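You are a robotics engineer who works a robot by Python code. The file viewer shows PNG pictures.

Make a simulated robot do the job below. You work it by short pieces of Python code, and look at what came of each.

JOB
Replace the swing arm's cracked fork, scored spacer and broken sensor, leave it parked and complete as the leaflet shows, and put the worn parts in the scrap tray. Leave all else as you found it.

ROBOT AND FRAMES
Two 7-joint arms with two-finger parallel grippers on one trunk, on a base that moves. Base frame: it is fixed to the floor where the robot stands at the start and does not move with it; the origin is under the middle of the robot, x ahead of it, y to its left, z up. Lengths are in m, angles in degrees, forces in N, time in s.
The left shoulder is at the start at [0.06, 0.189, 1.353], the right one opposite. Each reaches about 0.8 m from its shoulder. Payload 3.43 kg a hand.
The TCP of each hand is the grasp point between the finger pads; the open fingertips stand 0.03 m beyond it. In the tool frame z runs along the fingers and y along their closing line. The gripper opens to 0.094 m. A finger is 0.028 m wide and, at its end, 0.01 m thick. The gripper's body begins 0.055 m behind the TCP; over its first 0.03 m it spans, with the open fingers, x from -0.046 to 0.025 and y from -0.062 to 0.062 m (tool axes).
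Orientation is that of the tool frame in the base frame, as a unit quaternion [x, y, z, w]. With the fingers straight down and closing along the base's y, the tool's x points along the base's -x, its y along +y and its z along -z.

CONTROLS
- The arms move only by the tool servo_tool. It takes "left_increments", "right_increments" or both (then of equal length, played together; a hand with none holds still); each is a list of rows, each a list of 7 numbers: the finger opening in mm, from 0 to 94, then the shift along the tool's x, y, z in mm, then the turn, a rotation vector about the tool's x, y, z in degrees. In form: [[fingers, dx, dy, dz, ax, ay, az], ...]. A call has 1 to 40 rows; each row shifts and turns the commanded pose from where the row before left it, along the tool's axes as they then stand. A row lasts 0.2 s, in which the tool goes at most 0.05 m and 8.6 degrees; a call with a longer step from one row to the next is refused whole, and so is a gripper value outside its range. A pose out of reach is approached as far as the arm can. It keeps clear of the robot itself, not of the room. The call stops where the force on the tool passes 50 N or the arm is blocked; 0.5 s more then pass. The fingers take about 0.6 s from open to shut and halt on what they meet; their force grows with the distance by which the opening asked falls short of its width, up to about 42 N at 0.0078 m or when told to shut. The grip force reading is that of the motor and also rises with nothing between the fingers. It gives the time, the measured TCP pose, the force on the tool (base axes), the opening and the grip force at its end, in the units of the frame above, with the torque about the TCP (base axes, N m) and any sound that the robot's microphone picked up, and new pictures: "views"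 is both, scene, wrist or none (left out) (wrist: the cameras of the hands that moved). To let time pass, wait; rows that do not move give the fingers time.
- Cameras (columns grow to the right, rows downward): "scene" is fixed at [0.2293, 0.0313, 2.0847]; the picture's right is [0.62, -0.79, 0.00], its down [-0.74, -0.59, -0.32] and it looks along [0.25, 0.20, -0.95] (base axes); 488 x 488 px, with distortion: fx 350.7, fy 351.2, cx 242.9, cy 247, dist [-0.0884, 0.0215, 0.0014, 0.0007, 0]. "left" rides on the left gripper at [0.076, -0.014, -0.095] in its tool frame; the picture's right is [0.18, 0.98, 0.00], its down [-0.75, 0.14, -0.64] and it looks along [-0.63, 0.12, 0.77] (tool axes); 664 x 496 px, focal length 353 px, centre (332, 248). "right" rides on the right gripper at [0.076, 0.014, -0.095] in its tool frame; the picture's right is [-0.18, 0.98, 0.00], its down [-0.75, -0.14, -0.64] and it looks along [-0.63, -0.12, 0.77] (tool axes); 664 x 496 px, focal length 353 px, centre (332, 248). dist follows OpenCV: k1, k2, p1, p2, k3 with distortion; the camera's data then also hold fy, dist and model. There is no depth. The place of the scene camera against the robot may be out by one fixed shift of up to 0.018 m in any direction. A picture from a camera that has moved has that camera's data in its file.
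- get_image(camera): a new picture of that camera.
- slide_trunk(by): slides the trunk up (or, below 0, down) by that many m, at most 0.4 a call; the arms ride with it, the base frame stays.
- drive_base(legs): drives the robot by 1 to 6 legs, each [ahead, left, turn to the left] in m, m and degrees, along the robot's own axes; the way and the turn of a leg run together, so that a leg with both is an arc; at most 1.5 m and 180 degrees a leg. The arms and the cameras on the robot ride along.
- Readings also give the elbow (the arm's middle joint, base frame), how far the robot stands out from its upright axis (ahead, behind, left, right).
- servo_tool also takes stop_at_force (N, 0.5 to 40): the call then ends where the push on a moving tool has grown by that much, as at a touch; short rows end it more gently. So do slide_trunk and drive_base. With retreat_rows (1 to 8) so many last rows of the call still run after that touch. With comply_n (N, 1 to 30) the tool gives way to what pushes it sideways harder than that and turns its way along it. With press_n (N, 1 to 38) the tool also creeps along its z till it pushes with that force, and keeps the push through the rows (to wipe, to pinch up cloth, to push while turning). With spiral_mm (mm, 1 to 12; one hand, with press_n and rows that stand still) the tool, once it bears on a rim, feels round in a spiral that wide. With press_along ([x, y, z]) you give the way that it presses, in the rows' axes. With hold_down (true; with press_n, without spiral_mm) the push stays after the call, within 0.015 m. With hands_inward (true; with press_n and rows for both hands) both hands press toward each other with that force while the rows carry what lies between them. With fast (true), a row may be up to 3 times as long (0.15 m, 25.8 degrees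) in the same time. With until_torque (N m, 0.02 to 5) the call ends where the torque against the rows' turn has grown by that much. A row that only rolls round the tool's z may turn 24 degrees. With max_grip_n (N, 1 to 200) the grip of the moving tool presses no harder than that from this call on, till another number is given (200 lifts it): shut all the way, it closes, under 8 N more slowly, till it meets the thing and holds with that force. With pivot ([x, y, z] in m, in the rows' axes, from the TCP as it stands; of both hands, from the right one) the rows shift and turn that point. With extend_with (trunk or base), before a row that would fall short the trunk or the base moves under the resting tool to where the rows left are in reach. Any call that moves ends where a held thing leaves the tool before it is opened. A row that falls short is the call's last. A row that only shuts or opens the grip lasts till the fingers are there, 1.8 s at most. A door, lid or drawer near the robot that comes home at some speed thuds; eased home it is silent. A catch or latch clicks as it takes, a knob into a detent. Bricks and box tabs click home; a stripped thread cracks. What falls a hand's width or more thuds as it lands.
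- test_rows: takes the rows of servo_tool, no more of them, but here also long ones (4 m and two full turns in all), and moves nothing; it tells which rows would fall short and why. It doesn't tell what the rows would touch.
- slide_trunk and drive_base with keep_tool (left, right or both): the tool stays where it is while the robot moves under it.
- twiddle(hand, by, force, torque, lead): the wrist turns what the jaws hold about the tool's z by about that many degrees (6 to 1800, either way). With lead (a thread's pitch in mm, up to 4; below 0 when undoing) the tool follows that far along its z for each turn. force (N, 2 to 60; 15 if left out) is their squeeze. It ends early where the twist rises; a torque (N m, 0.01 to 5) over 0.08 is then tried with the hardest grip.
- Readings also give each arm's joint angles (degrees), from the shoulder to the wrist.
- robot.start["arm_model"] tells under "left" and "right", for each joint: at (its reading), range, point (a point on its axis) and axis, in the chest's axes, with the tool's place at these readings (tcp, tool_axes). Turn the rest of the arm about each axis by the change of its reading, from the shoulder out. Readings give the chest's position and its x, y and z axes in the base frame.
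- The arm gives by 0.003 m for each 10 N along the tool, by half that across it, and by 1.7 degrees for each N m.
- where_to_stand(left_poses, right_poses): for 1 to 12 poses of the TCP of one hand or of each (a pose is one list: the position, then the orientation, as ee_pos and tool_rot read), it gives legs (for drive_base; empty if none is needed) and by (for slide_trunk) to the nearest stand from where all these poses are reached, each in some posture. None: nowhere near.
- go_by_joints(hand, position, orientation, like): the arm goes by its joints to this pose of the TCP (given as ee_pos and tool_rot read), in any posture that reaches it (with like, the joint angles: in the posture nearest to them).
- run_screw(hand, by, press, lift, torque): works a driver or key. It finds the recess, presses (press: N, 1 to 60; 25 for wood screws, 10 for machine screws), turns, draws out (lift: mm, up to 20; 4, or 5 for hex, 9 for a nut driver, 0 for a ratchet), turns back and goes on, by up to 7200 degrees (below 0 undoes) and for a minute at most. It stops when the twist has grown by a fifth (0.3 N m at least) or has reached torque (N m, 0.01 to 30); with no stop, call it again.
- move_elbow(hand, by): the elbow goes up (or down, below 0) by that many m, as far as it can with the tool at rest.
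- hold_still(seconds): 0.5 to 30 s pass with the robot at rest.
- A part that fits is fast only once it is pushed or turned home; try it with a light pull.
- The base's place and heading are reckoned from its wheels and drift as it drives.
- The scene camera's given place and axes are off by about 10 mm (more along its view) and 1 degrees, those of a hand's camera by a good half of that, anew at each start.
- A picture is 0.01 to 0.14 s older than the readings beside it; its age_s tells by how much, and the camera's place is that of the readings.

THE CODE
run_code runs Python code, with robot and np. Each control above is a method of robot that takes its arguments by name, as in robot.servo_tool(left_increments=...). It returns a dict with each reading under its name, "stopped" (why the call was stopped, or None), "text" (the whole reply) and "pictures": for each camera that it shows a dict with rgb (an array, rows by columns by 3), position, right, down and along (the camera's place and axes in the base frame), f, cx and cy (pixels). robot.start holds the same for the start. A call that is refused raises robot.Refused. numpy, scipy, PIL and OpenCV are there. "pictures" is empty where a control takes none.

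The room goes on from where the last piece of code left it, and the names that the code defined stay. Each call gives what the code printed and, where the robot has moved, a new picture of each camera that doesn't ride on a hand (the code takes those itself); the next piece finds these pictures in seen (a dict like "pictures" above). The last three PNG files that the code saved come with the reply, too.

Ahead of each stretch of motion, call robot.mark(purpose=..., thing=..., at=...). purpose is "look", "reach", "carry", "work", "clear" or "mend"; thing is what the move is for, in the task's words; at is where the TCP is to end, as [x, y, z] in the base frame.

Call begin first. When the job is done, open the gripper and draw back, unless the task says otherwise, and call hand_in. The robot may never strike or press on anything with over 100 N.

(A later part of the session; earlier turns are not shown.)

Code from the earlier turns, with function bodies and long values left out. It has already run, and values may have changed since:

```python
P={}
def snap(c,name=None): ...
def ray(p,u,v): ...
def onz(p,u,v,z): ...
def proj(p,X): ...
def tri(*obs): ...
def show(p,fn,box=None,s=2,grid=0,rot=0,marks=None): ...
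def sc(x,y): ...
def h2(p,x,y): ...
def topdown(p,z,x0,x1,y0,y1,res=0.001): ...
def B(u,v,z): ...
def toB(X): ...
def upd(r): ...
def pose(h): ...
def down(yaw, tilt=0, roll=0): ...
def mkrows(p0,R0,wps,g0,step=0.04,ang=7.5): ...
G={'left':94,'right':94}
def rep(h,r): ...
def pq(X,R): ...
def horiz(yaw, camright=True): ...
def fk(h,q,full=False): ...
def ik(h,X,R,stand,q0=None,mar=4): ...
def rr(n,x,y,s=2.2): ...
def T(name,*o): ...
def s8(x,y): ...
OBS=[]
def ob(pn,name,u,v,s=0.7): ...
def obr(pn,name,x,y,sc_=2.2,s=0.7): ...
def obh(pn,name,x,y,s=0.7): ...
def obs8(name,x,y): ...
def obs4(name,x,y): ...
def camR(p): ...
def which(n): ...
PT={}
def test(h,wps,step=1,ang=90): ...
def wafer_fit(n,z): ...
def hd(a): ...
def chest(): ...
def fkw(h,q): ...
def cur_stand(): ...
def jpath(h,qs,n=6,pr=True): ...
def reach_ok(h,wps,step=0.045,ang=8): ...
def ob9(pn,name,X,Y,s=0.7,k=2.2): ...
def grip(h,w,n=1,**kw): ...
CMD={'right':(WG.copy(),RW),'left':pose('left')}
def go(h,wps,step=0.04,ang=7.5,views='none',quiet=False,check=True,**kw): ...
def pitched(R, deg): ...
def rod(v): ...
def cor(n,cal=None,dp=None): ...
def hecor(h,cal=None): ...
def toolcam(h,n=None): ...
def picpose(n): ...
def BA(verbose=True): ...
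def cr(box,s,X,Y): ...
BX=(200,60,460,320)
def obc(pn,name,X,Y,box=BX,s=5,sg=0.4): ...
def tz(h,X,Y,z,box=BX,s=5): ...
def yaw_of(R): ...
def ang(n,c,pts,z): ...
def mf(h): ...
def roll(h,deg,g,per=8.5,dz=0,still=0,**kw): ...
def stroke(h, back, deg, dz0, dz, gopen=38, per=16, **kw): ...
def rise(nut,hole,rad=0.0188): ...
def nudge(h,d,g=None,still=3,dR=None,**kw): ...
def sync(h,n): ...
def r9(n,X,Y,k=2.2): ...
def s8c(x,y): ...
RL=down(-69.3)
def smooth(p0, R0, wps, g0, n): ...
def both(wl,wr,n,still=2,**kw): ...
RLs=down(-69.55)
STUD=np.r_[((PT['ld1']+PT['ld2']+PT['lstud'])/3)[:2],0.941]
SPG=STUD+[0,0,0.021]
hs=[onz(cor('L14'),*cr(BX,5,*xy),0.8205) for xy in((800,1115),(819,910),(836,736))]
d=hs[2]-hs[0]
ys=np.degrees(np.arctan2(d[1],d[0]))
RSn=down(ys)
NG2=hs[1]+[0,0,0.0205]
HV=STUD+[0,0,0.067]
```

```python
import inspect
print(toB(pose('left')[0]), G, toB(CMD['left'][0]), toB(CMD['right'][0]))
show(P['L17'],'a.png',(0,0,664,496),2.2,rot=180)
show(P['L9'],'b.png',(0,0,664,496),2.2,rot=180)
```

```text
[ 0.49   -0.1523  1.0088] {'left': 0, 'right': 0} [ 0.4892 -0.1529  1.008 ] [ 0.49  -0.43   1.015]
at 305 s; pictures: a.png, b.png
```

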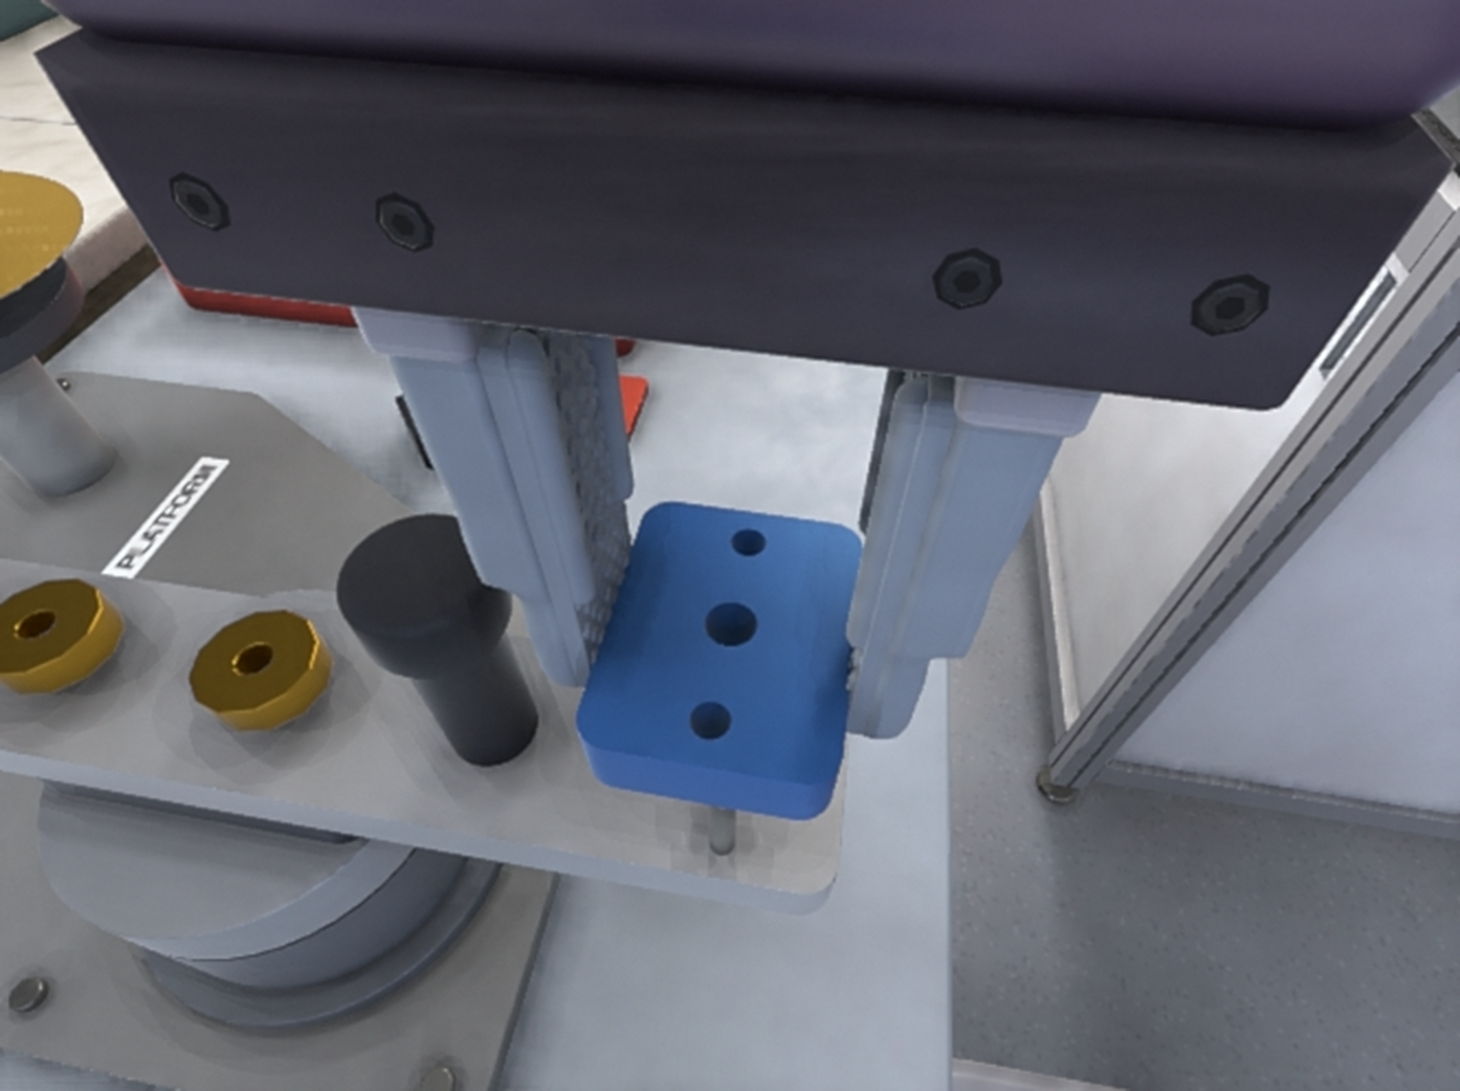

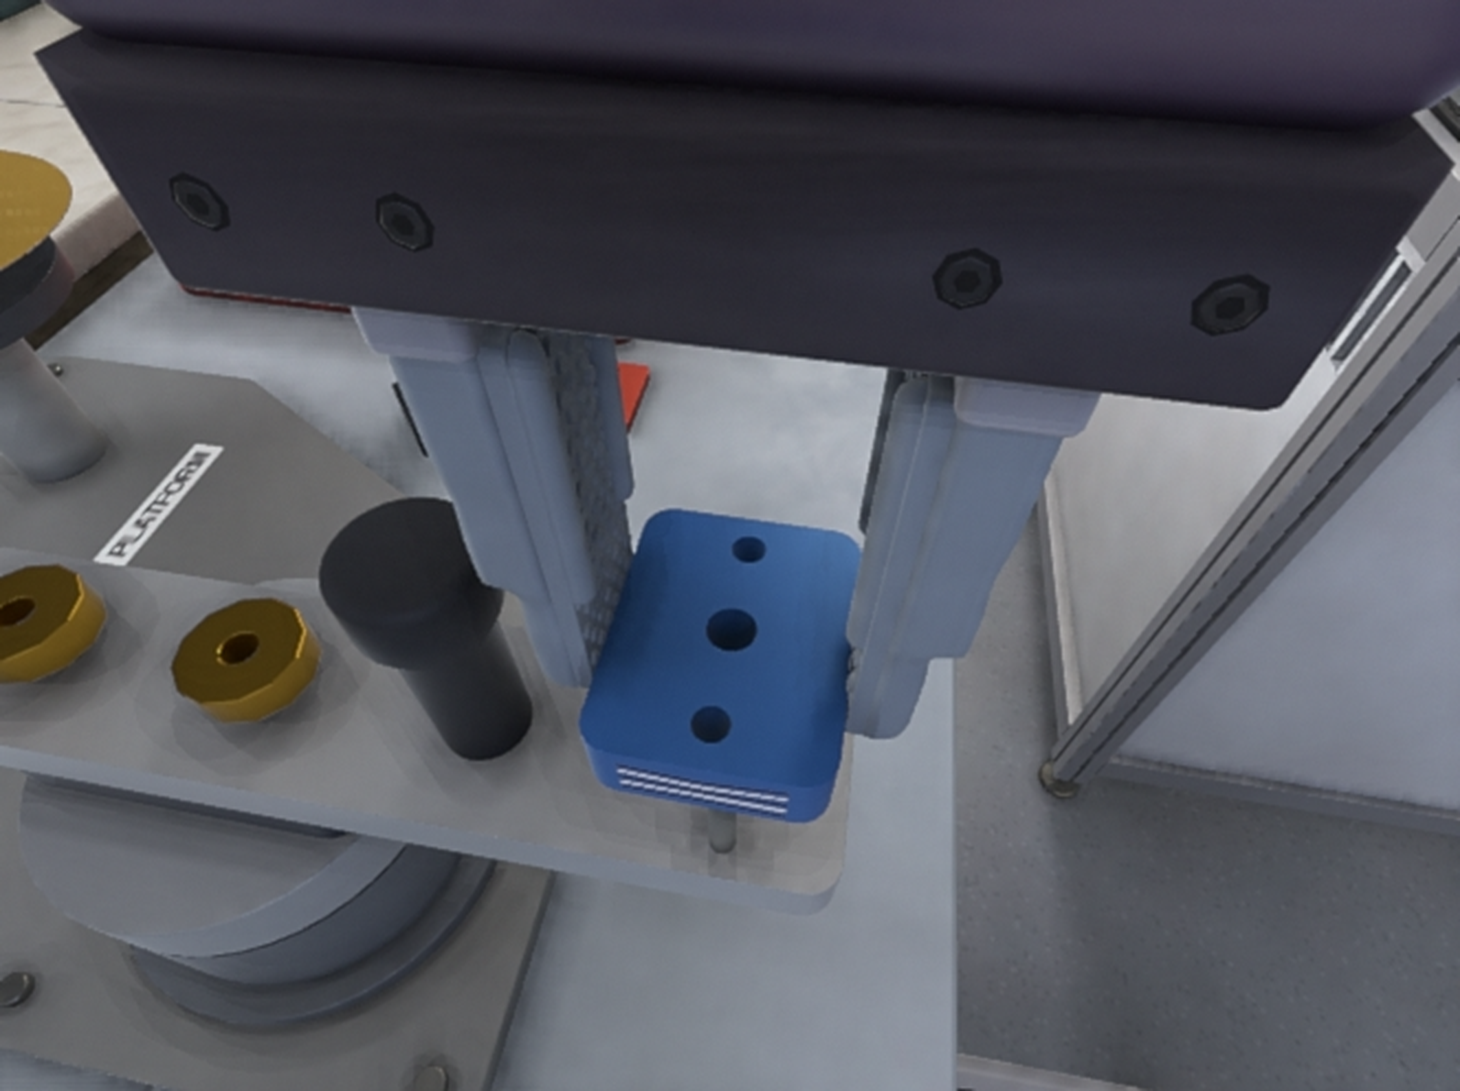

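```python
obr('L17','hn1',252,658);obr('L17','hn2',35,624);obr('L17','sBL',28,993);obr('L17','sFL',437,1083)
BA()
for n in ['L8','L9','L17']:
    p,R=picpose(n)
    print(n,toB(p).round(4),round(yaw_of(R),2),toB(p+R[:,2]*0.1)-toB(p))
for k in ['lstud','ld1','ld2','lh1','lh2','lnut','knob']:
    print(k, toB(PT[k]).round(4) if k in PT else None)
show(P['L8'],'a.png',BX,5,rot=180)
show(P['L9'],'b.png',BX,5,rot=180)
show(P['L17'],'c.png',BX,5,rot=180)
```

```text
cost 73.3 797 bad [('L5', 'fh2', array([1.5, 0.1])), ('R5', 'sBB', array([-0.5,  1.5]))]
left [ 0.1126  0.1305 -1.3705] [ 0.6012  0.0688 -0.0054]
right [-2.0524  0.5952 11.26  ] [ 0.9278  0.4923 -0.4067]
scene [-9.9279  3.4573 -9.2293] [-0.6262 -0.6669  0.9224]
odo [ 0.002  -0.0002 -0.0005] [-0.0002  0.001  -0.0025] {'s1': array([ 0.0242,  0.0396, -0.0649]), 's2': array([ 0.024 ,  0.0218, -0.0649]), 't1': array([0.0137, 0.0478, 0.0281]), 't2': array([-0.0136,  0.0476,  0.0278])}
Traceback (most recent call last):
  File "code93", line 5, in <module>
    print(n,toB(p).round(4),round(yaw_of(R),2),toB(p+R[:,2]*0.1)-toB(p))
                                                     ~^^^^^
TypeError: Single rotation is not subscriptable.
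at 305 s; pictures: none, as the robot has not moved
```

```python
for n in ['L8','L9','L17']:
    p,R=picpose(n)
    print(n,toB(p).round(4),round(yaw_of(R),2),toB(p+R.apply([0,0,0.1]))-toB(p))
for k in ['lstud','ld1','ld2','lh1','lh2','lnut','knob']:
    print(k, toB(PT[k]).round(4) if k in PT else None)
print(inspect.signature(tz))
show(P['L8'],'a.png',BX,5,rot=180)
show(P['L9'],'b.png',BX,5,rot=180)
show(P['L17'],'c.png',BX,5,rot=180)
```

```text
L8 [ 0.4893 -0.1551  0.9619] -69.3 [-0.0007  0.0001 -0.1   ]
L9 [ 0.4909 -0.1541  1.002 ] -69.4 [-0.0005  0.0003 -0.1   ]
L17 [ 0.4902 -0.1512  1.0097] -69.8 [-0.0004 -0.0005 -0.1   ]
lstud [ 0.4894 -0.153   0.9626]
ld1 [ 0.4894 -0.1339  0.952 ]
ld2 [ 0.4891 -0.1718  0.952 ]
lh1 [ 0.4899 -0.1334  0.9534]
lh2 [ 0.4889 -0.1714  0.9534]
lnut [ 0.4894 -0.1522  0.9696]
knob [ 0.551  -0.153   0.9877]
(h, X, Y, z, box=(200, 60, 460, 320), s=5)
at 305 s; pictures: a.png, b.png, c.png
```

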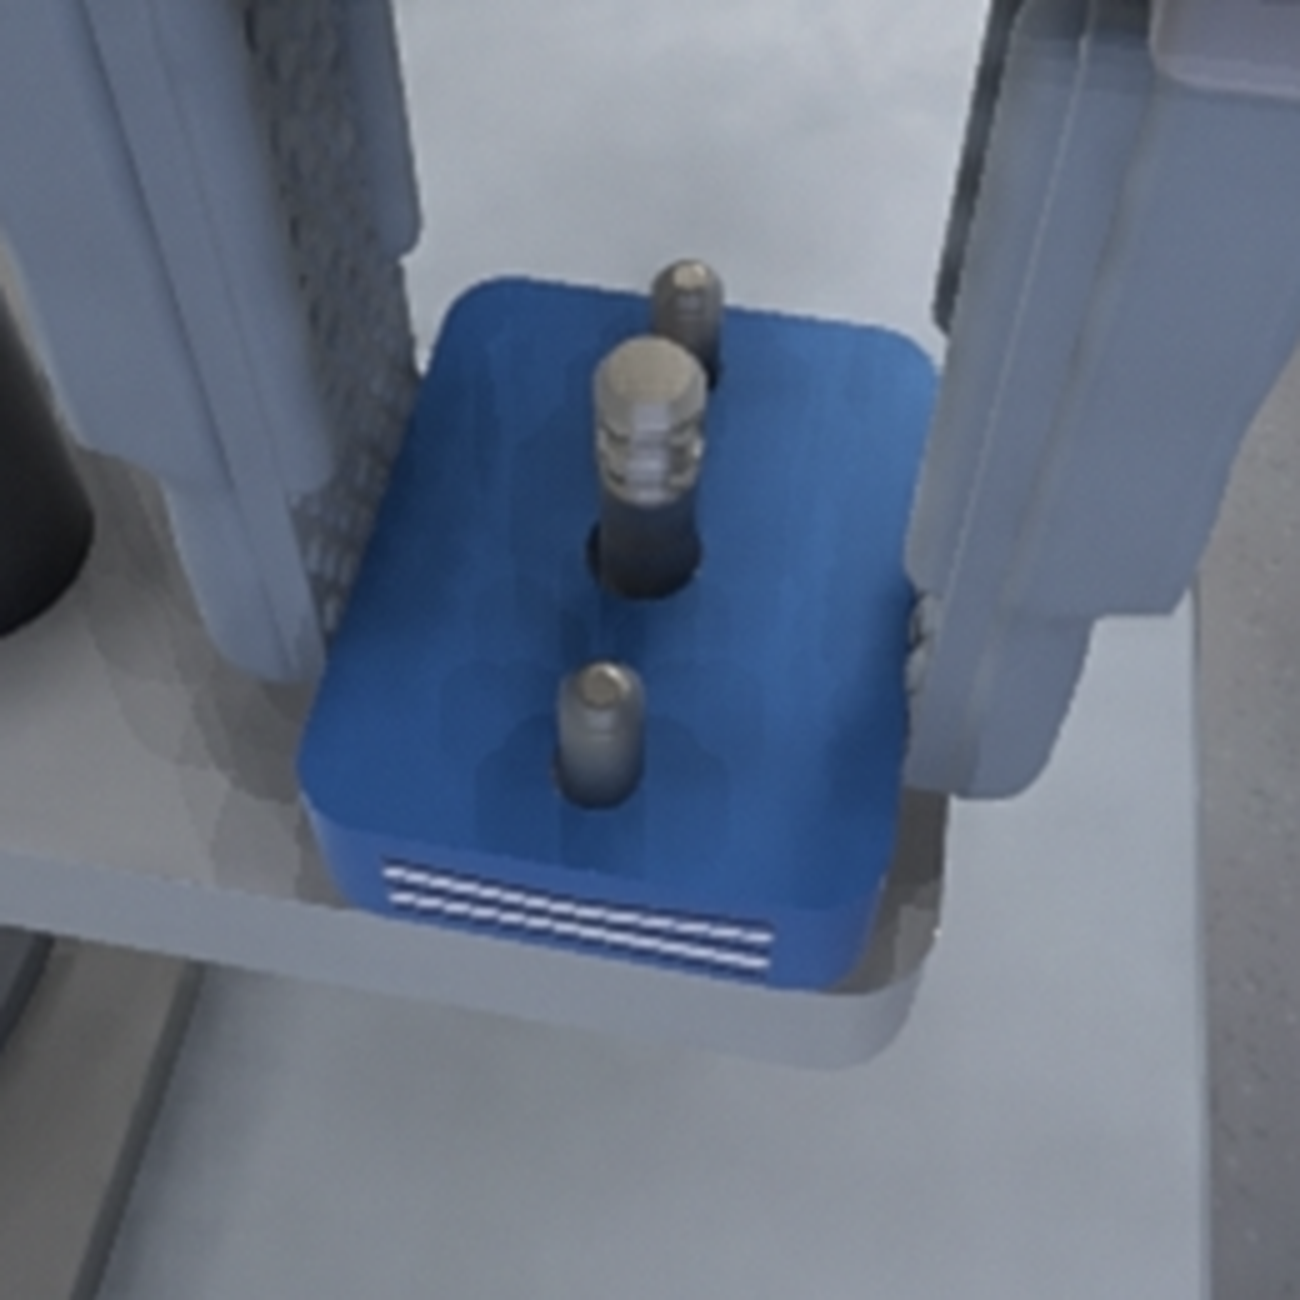

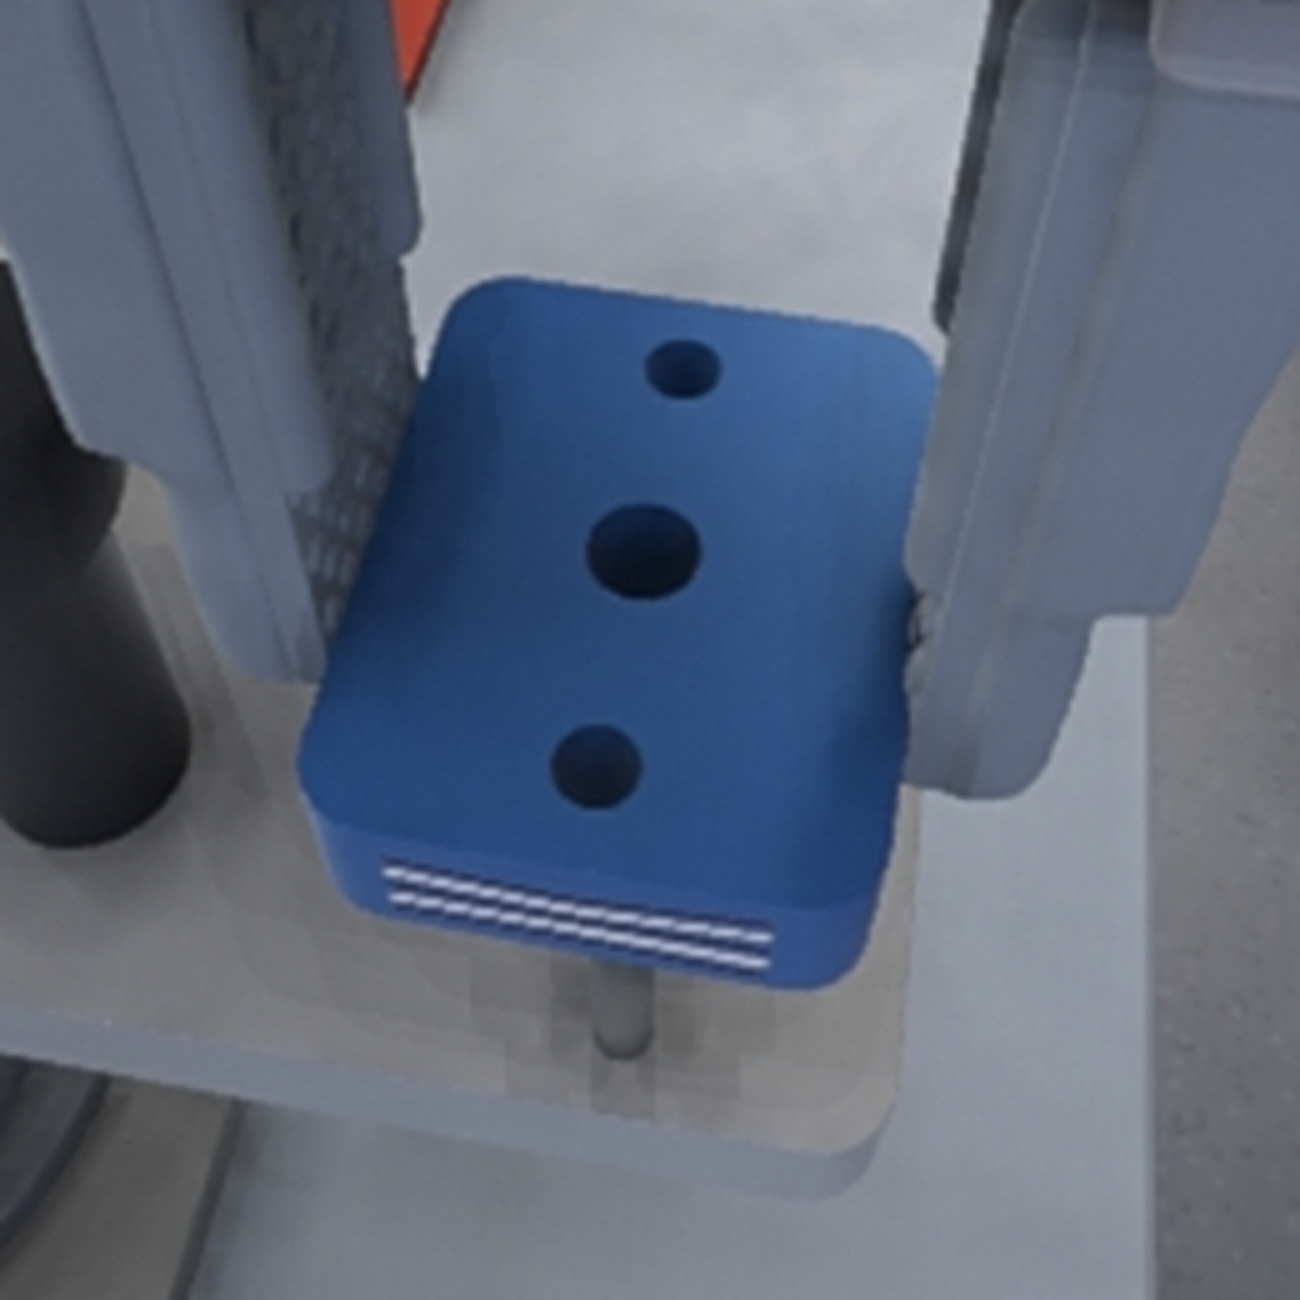

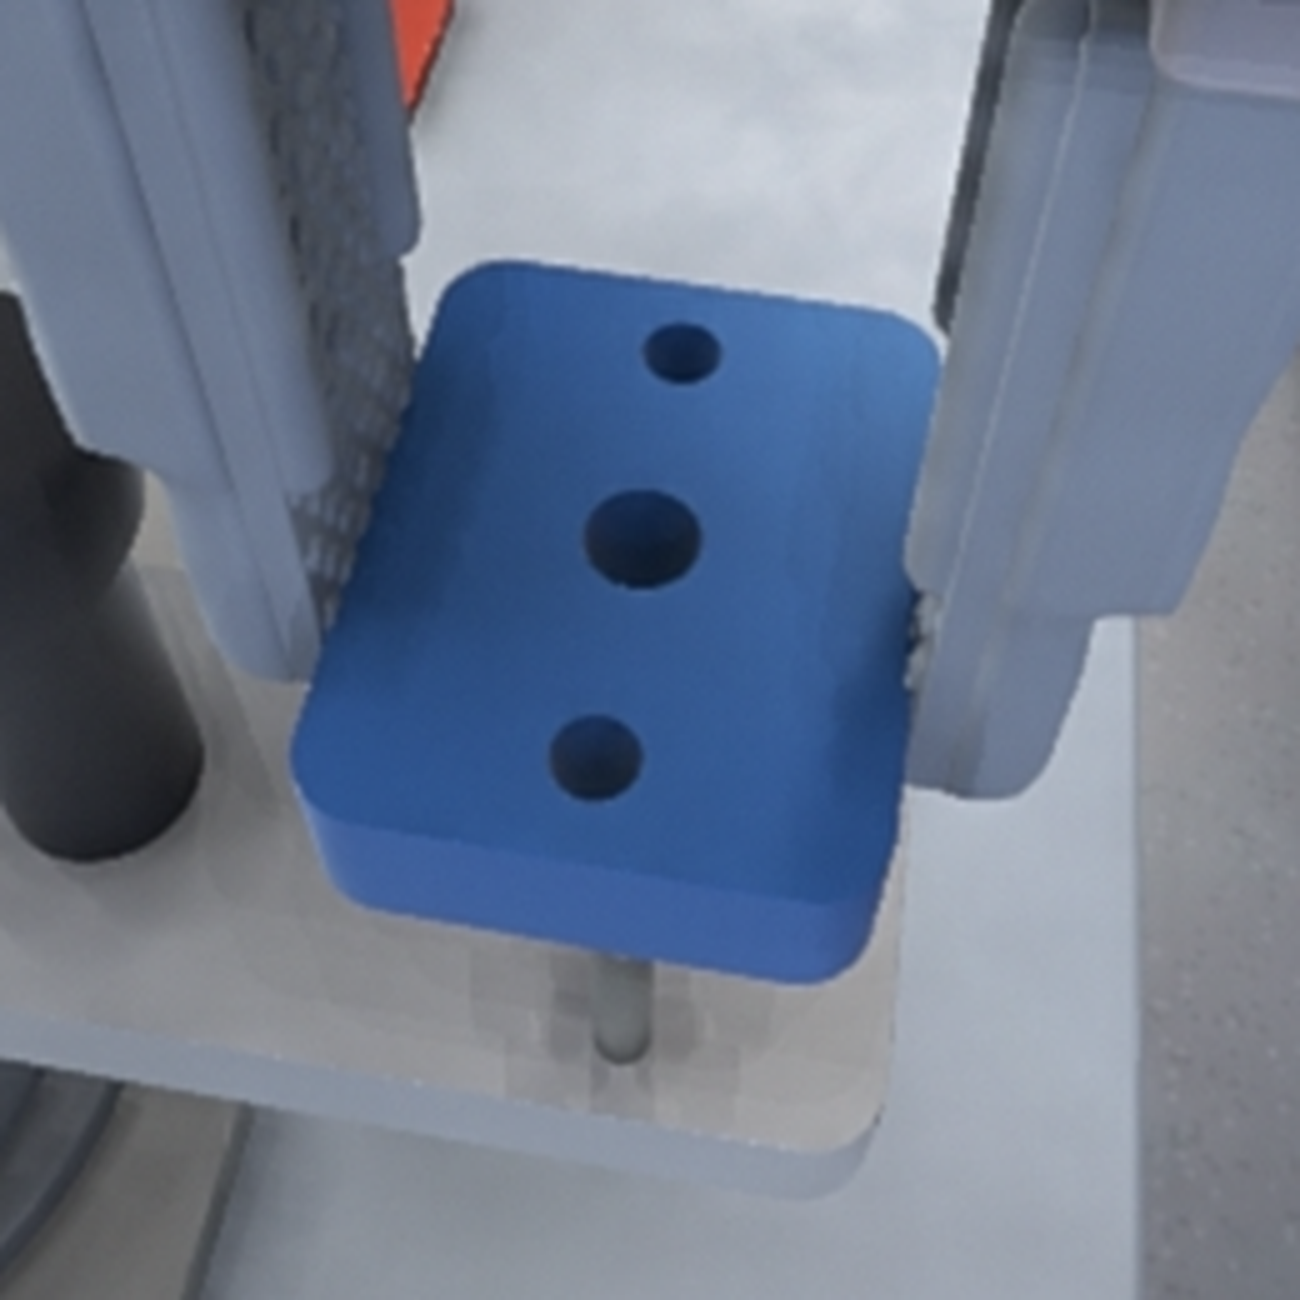

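```python
from scipy.optimize import brentq
def holes(h,hs,sp=0.038):
    f=lambda z: np.linalg.norm(tz(h,*hs[0],z)-tz(h,*hs[-1],z))-sp
    z=brentq(f,-0.02,0.06)
    return z,[tz(h,*x,z) for x in hs]
zo,ho=holes('left',[(596,766),(643,552),(683,369)])
zn,hn=holes('left',[(596,758),(642,539),(682,352)])
print(zo,np.round(ho,4)); print(zn,np.round(hn,4))
for n,hh in [('L8',ho),('L9',ho),('L17',hn)]:
    p,R=picpose(n)
    print(n,[toB(p+R.apply(x)).round(4) for x in hh])
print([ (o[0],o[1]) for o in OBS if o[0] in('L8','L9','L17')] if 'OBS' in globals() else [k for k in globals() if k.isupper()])
```

```text
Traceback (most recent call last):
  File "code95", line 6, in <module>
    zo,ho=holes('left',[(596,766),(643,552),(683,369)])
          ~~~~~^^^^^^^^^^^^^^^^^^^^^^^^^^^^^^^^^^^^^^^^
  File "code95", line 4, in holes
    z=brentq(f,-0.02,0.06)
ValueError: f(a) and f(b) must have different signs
at 305 s; pictures: none, as the robot has not moved
```

```python
print(tz('left',596,766,0.02), tz('left',683,369,0.02))
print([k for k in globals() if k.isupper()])
print(toolcam('left'))
```

```text
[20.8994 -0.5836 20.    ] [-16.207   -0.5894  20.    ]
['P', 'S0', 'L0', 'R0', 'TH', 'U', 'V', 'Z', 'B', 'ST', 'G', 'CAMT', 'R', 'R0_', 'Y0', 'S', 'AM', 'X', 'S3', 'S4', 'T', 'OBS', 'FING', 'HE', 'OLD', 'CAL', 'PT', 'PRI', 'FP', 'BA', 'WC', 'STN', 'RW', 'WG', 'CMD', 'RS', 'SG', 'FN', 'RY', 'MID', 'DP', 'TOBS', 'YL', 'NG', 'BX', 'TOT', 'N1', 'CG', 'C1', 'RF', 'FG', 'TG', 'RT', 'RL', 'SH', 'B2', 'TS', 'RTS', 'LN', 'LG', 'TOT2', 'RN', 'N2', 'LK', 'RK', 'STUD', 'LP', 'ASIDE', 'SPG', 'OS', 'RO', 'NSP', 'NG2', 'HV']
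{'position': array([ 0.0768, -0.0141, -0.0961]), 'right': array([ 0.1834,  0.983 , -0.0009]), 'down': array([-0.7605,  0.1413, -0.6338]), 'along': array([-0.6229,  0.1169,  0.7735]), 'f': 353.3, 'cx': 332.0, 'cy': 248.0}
at 305 s; pictures: none, as the robot has not moved
```

```python
def holes(h,hs,sp=0.038):
    f=lambda z: np.linalg.norm(tz(h,*hs[0],z)-tz(h,*hs[-1],z))/1000-sp
    z=brentq(f,-0.02,0.06)
    return z,[tz(h,*x,z)/1000 for x in hs]
zo,ho=holes('left',[(596,766),(643,552),(683,369)])
zn,hn=holes('left',[(596,758),(642,539),(682,352)])
print(zo,np.round(ho,4)); print(zn,np.round(hn,4))
for n,hh in [('L8',ho),('L9',ho),('L17',hn)]:
    p,R=picpose(n)
    print(n,[toB(p+R.apply(x)).round(4) for x in hh])
print(type(OBS), OBS[:2] if isinstance(OBS,list) else list(OBS.items())[:2])
print([ (o[0],o[1]) for o in OBS if o[0] in('L8','L9','L17')])
```

```text
0.02279683554608191 [[ 0.0196 -0.0003  0.0228]
 [ 0.0007 -0.0003  0.0228]
 [-0.0184 -0.0003  0.0228]]
0.01903772754574586 [[ 0.0208 -0.0006  0.019 ]
 [ 0.0019 -0.0004  0.019 ]
 [-0.0172 -0.0003  0.019 ]]
L8 [array([ 0.4893, -0.1355,  0.9392]), array([ 0.4889, -0.1544,  0.9391]), array([ 0.4885, -0.1735,  0.9391])]
L9 [array([ 0.491 , -0.1345,  0.9793]), array([ 0.4906, -0.1534,  0.9792]), array([ 0.4902, -0.1725,  0.9792])]
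L17 [array([ 0.4901, -0.1305,  0.9906]), array([ 0.4897, -0.1494,  0.9907]), array([ 0.4893, -0.1685,  0.9908])]
<class 'list'> [('L0', 'matBR', 368.5, 265.0, 0.7), ('L3', 'matBR', 81.68181818181824, 162.31818181818187, 0.7)]
[('L17', 'hn1'), ('L17', 'hn2'), ('L17', 'sBL'), ('L17', 'sFL')]
at 305 s; pictures: none, as the robot has not moved
```

```python
import cv2
def blob(pn,X,Y,box=BX,s=5,r=80,thr=None,ch=2,dark=True):
    im=np.array(__import__('PIL.Image').Image.fromarray(P[pn]['rgb']).crop(box).resize(((box[2]-box[0])*s,(box[3]-box[1])*s),3).rotate(180)).astype(float)
    sub=im[int(Y-r):int(Y+r),int(X-r):int(X+r),ch]
    cen=sub[r-10:r+10,r-10:r+10].mean()
    ring=np.median(np.r_[sub[0],sub[-1],sub[:,0],sub[:,-1]])
    t=thr if thr is not None else cen*0.3+ring*0.7
    m=((sub<t) if dark else (sub>t)).astype(np.uint8)
    n,lab=cv2.connectedComponents(m)
    mm=(lab==lab[r,r]).astype(np.uint8)
    cs,_=cv2.findContours(mm,cv2.RETR_EXTERNAL,cv2.CHAIN_APPROX_NONE)
    e=cv2.fitEllipse(cv2.convexHull(max(cs,key=len)))
    return (e[0][0]+int(X-r)+0.5,e[0][1]+int(Y-r)+0.5,e[1])
bo=[blob('L9',*x) for x in [(596,766),(643,552),(683,369)]]
bn=[blob('L17',*x) for x in [(596,758),(642,539),(682,352)]]
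print(np.round([b[:2]+b[2] for b in bo],1));print(np.round([b[:2]+b[2] for b in bn],1))
zo,ho=holes('left',[b[:2] for b in bo]);zn,hn=holes('left',[b[:2] for b in bn])
print(zo,np.round(ho,4)); print(zn,np.round(hn,4))
obr('L9','hn1',236,649);obr('L9','hn2',14,610);obr('L9','sBL',13,990);obr('L9','sFL',431,1080)
obc('L8','lstud',650,378);obc('L8','ld1',600,684);obc('L8','ld2',688,275)
obc('L9','ld1b',622,1036);obc('L17','ld1b',622,1041)
PT['ld1b']=B(0.4894,-0.1339,0.925)
show(P['L8'],'a.png',(0,0,664,496),2.2,rot=180)
```

```text
[[596.5 767.6  87.4  95.3]
 [642.9 552.7  99.2 119. ]
 [682.4 370.2  62.8  79.9]]
[[595.5 758.6  88.7  96.9]
 [641.6 539.9 102.2 122.8]
 [681.4 354.   64.3  81. ]]
0.022845697593427437 [[ 0.0197 -0.0003  0.0228]
 [ 0.0007 -0.0003  0.0228]
 [-0.0183 -0.0002  0.0228]]
0.019556093337540766 [[ 0.0206 -0.0005  0.0196]
 [ 0.0017 -0.0003  0.0196]
 [-0.0174 -0.0002  0.0196]]
at 305 s; pictures: a.png
```

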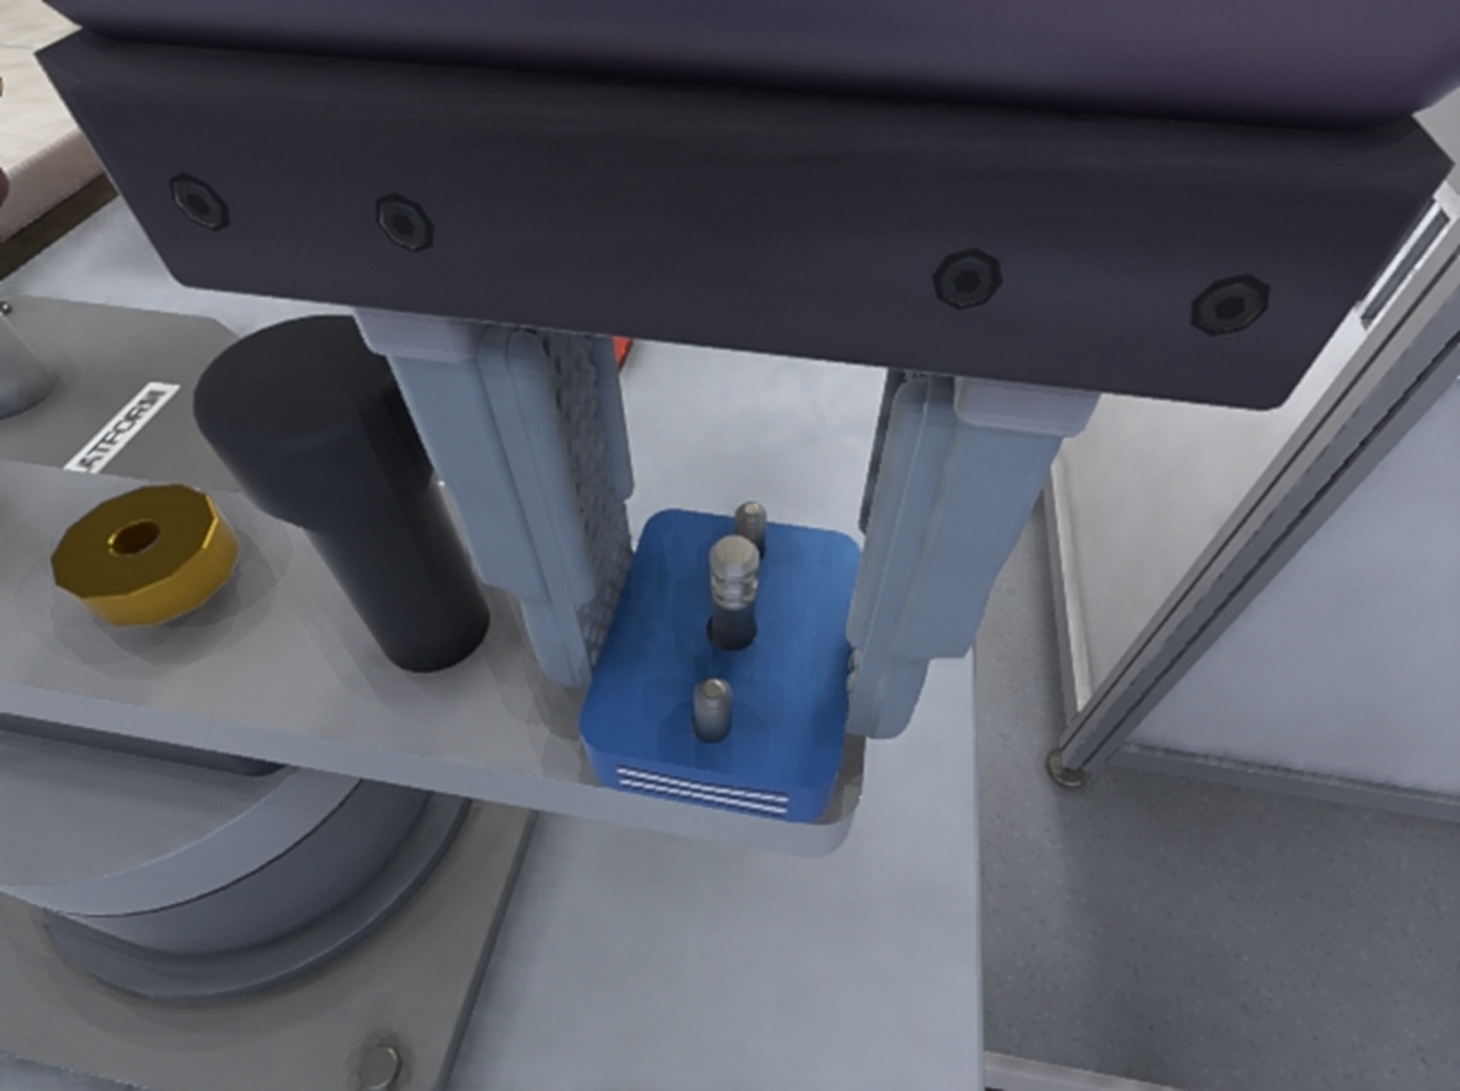

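```python
obr('L8','hn1',135,537);obr('L8','sFL',382,1065)
BA()
for n,hh in [('L8',ho),('L9',ho),('L17',hn)]:
    p,R=picpose(n)
    print(n,toB(p).round(4),round(yaw_of(R),2),[toB(p+R.apply(x)).round(4) for x in hh],toB(p+R.apply([0,0,0.1]))-toB(p))
for k in ['lstud','ld1','ld2','ld1b']:
    print(k, toB(PT[k]).round(4))
for n in ['L9','L17']:
    print(n, toB(onz(cor(n),*cr(BX,5,1300-622,1300-(1036 if n=='L9' else 1041)),0.925)))
```

```text
cost 81.6 831 bad [('L0', 'hn2', array([-0.4,  1.5])), ('L5', 'fh2', array([1.5, 0.1])), ('R5', 'sBB', array([-0.5,  1.6]))]
left [ 0.0734  0.1616 -1.4781] [0.6346 0.0902 0.0052]
right [-2.0389  0.5967 11.1984] [ 0.9291  0.4913 -0.4134]
scene [-9.8947  3.4751 -9.2897] [-0.6288 -0.6672  0.9141]
odo [ 0.002  -0.0002 -0.0005] [-0.0002  0.001  -0.0025] {'s1': array([ 0.0241,  0.0397, -0.0649]), 's2': array([ 0.024 ,  0.0219, -0.0649]), 't1': array([0.0137, 0.0479, 0.0281]), 't2': array([-0.0136,  0.0476,  0.0279])}
L8 [ 0.49   -0.1538  0.9623] -69.3 [array([ 0.4899, -0.1341,  0.9395]), array([ 0.4896, -0.153 ,  0.9395]), array([ 0.4893, -0.172 ,  0.9394])] [-0.0007  0.0003 -0.1   ]
L9 [ 0.4908 -0.154   1.0022] -69.5 [array([ 0.4908, -0.1343,  0.9794]), array([ 0.4904, -0.1532,  0.9794]), array([ 0.49  , -0.1723,  0.9793])] [-0.0005  0.0003 -0.1   ]
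L17 [ 0.4902 -0.1515  1.0096] -69.8 [array([ 0.4902, -0.131 ,  0.9899]), array([ 0.4899, -0.1499,  0.99  ]), array([ 0.4894, -0.169 ,  0.9901])] [-0.0004 -0.0006 -0.1   ]
lstud [ 0.4893 -0.1529  0.9624]
ld1 [ 0.4895 -0.134   0.952 ]
ld2 [ 0.4891 -0.1718  0.952 ]
ld1b [ 0.4887 -0.1319  0.9282]
L9 [ 0.4983 -0.2332  0.925 ]
L17 [ 0.4985 -0.2396  0.925 ]
at 305 s; pictures: none, as the robot has not moved
```

```python
sync('left','L17')
SPT=B(0.4896,-0.1530,0.9395)-RL.apply(hn[1])
print(toB(SPT))
robot.mark(purpose='carry',thing='new spacer',at=list(map(float,SPT)))
r=go('left',[(SPT+[0,0,0.043],RL,0,0.004)],stop_at_force=8)
snap('left','L18')
show(P['L18'],'a.png',(0,0,664,496),2.2,rot=180)
show(P['L18'],'b.png',BX,5,rot=180)
```

```text
[ 0.4899 -0.1547  0.9591]
left stop: None | B [ 0.4901 -0.1558  1.0015] F [0.5, -0.3, -0.9] T [-0.02, 0.06, 0.0] w 0.0432 gf 42.1
    ["left joints allow a turn about the tool's z of: [130.0, -210.0]", 'stops so far: 1']
    meas-target mm [ 0.1689 -1.1839 -0.5561] deg [ 0.03 -0.16  0.08]
at 306 s; pictures: scene, a.png, b.png
```

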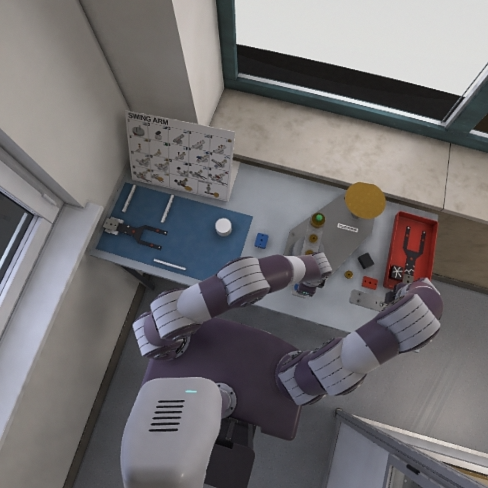

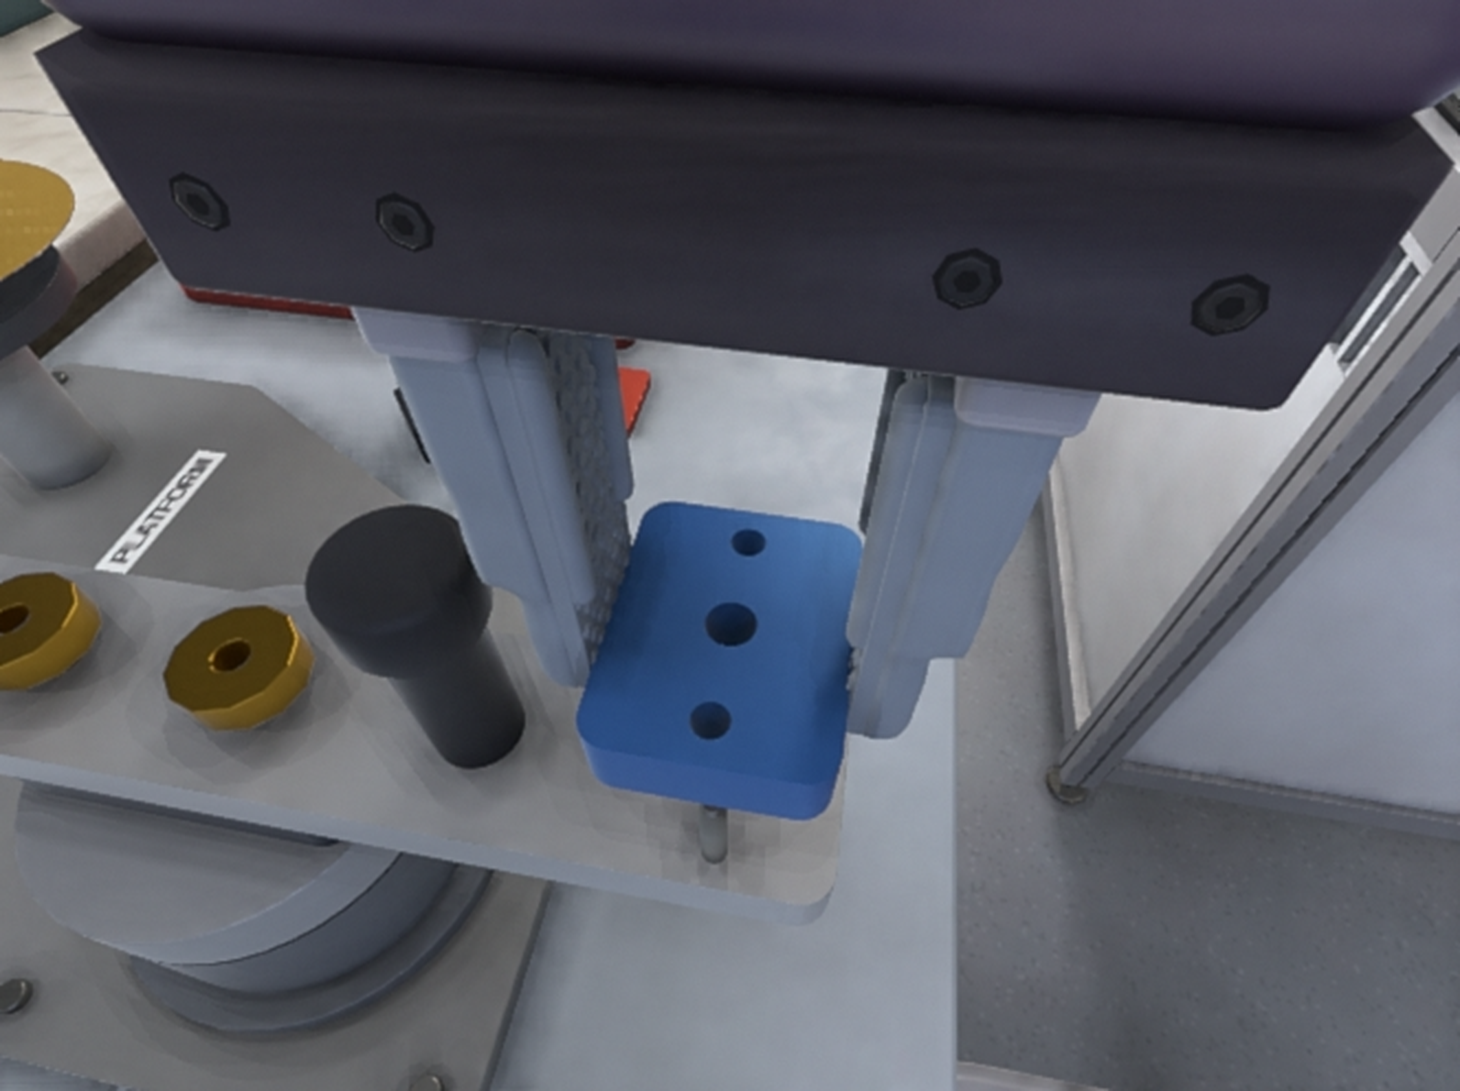

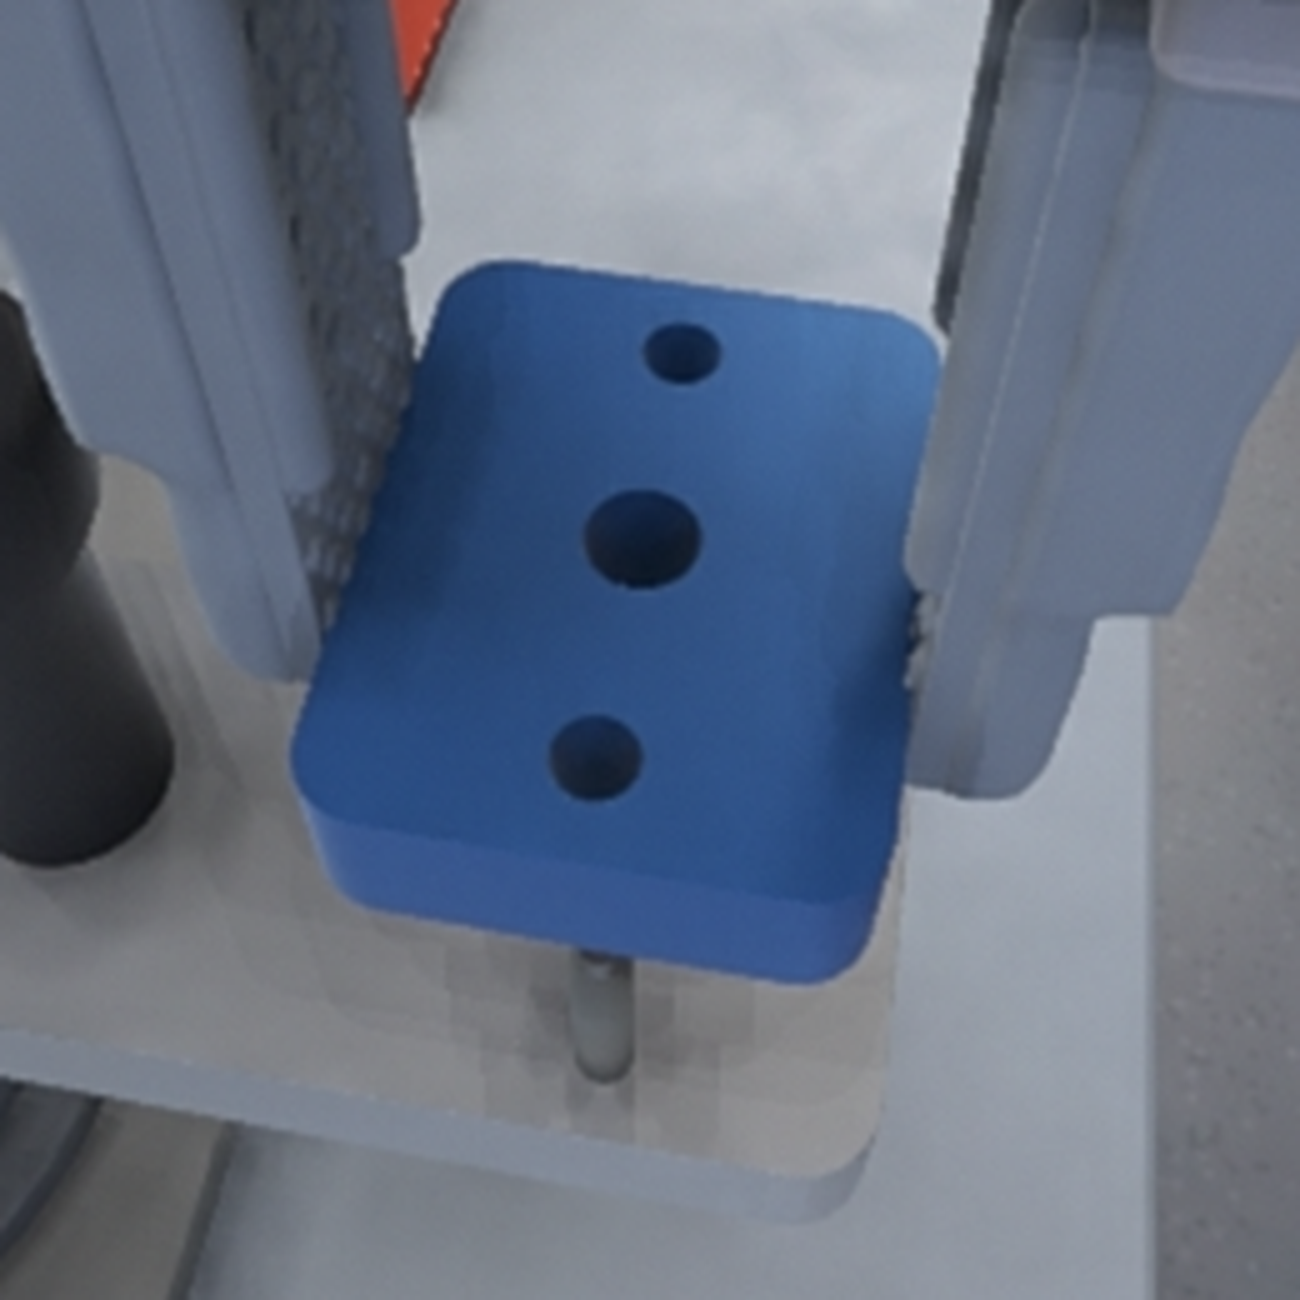

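```python
obr('L18','hn1',230,655);obr('L18','hn2',10,618);obr('L18','sBL',12,996);obr('L18','sFL',428,1089);obc('L18','ld1b',604,1058)
BA()
for n,hh in [('L8',ho),('L9',ho),('L17',hn),('L18',hn)]:
    p,R=picpose(n)
    print(n,toB(p).round(4),round(yaw_of(R),2),[toB(p+R.apply(x+np.array([0,0,0.016]))).round(4) for x in hh],toB(p+R.apply([0,0,0.1]))-toB(p))
for k in ['lstud','ld1','ld2','ld1b']:
    print(k, toB(PT[k]).round(4))
```

```text
cost 83.7 847 bad [('L0', 'hn2', array([-0.4,  1.5])), ('L5', 'fh2', array([1.6, 0.1])), ('R5', 'sBB', array([-0.5,  1.6]))]
left [ 0.0874  0.1755 -1.472 ] [0.6421 0.0776 0.0111]
right [-2.0335  0.6042 11.2106] [ 0.9304  0.4893 -0.4142]
scene [-9.8895  3.4202 -9.2335] [-0.6306 -0.6673  0.9132]
odo [ 0.0021 -0.0002 -0.0004] [-0.0002  0.001  -0.0025] {'s1': array([ 0.0241,  0.0397, -0.0649]), 's2': array([ 0.024 ,  0.0219, -0.0649]), 't1': array([0.0137, 0.0479, 0.0281]), 't2': array([-0.0136,  0.0476,  0.0279])}
L8 [ 0.49   -0.1538  0.9624] -69.3 [array([ 0.4898, -0.134 ,  0.9236]), array([ 0.4895, -0.153 ,  0.9235]), array([ 0.4892, -0.172 ,  0.9235])] [-0.0007  0.0002 -0.1   ]
L9 [ 0.4909 -0.154   1.0021] -69.5 [array([ 0.4909, -0.1342,  0.9633]), array([ 0.4905, -0.1531,  0.9633]), array([ 0.4901, -0.1722,  0.9632])] [-0.0005  0.0003 -0.1   ]
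L17 [ 0.4904 -0.1515  1.0095] -69.7 [array([ 0.4903, -0.1311,  0.9738]), array([ 0.4899, -0.15  ,  0.9739]), array([ 0.4895, -0.1691,  0.974 ])] [-0.0004 -0.0006 -0.1   ]
L18 [ 0.4893 -0.1558  1.0024] -69.2 [array([ 0.4892, -0.1353,  0.9668]), array([ 0.489 , -0.1542,  0.9668]), array([ 0.4888, -0.1733,  0.9668])] [ 0.0003 -0.     -0.1   ]
lstud [ 0.4893 -0.1529  0.9624]
ld1 [ 0.4895 -0.134   0.952 ]
ld2 [ 0.4891 -0.1718  0.952 ]
ld1b [ 0.4887 -0.1308  0.9315]
at 306 s; pictures: none, as the robot has not moved
```

```python
sync('left','L18')
p0=B(0.4898,-0.1547,1.0005)
r=go('left',[(p0,RL,0,0.002),(B(0.4898,-0.1547,0.9575),RL,0,0.004)],stop_at_force=9)
snap('left','L19')
show(P['L19'],'b.png',BX,5,rot=180)
```

```text
left stop: None | B [ 0.4888 -0.1558  0.9591] F [2.9, 1.8, 4.8] T [0.13, 0.06, 0.02] w 0.0432 gf 42.2
    ["left joints allow a turn about the tool's z of: [130.0, -210.0]", 'stops so far: 1']
    meas-target mm [-0.9903 -1.0678  1.6   ] deg [ 0.09 -0.07  0.17]
at 309 s; pictures: scene, b.png
```

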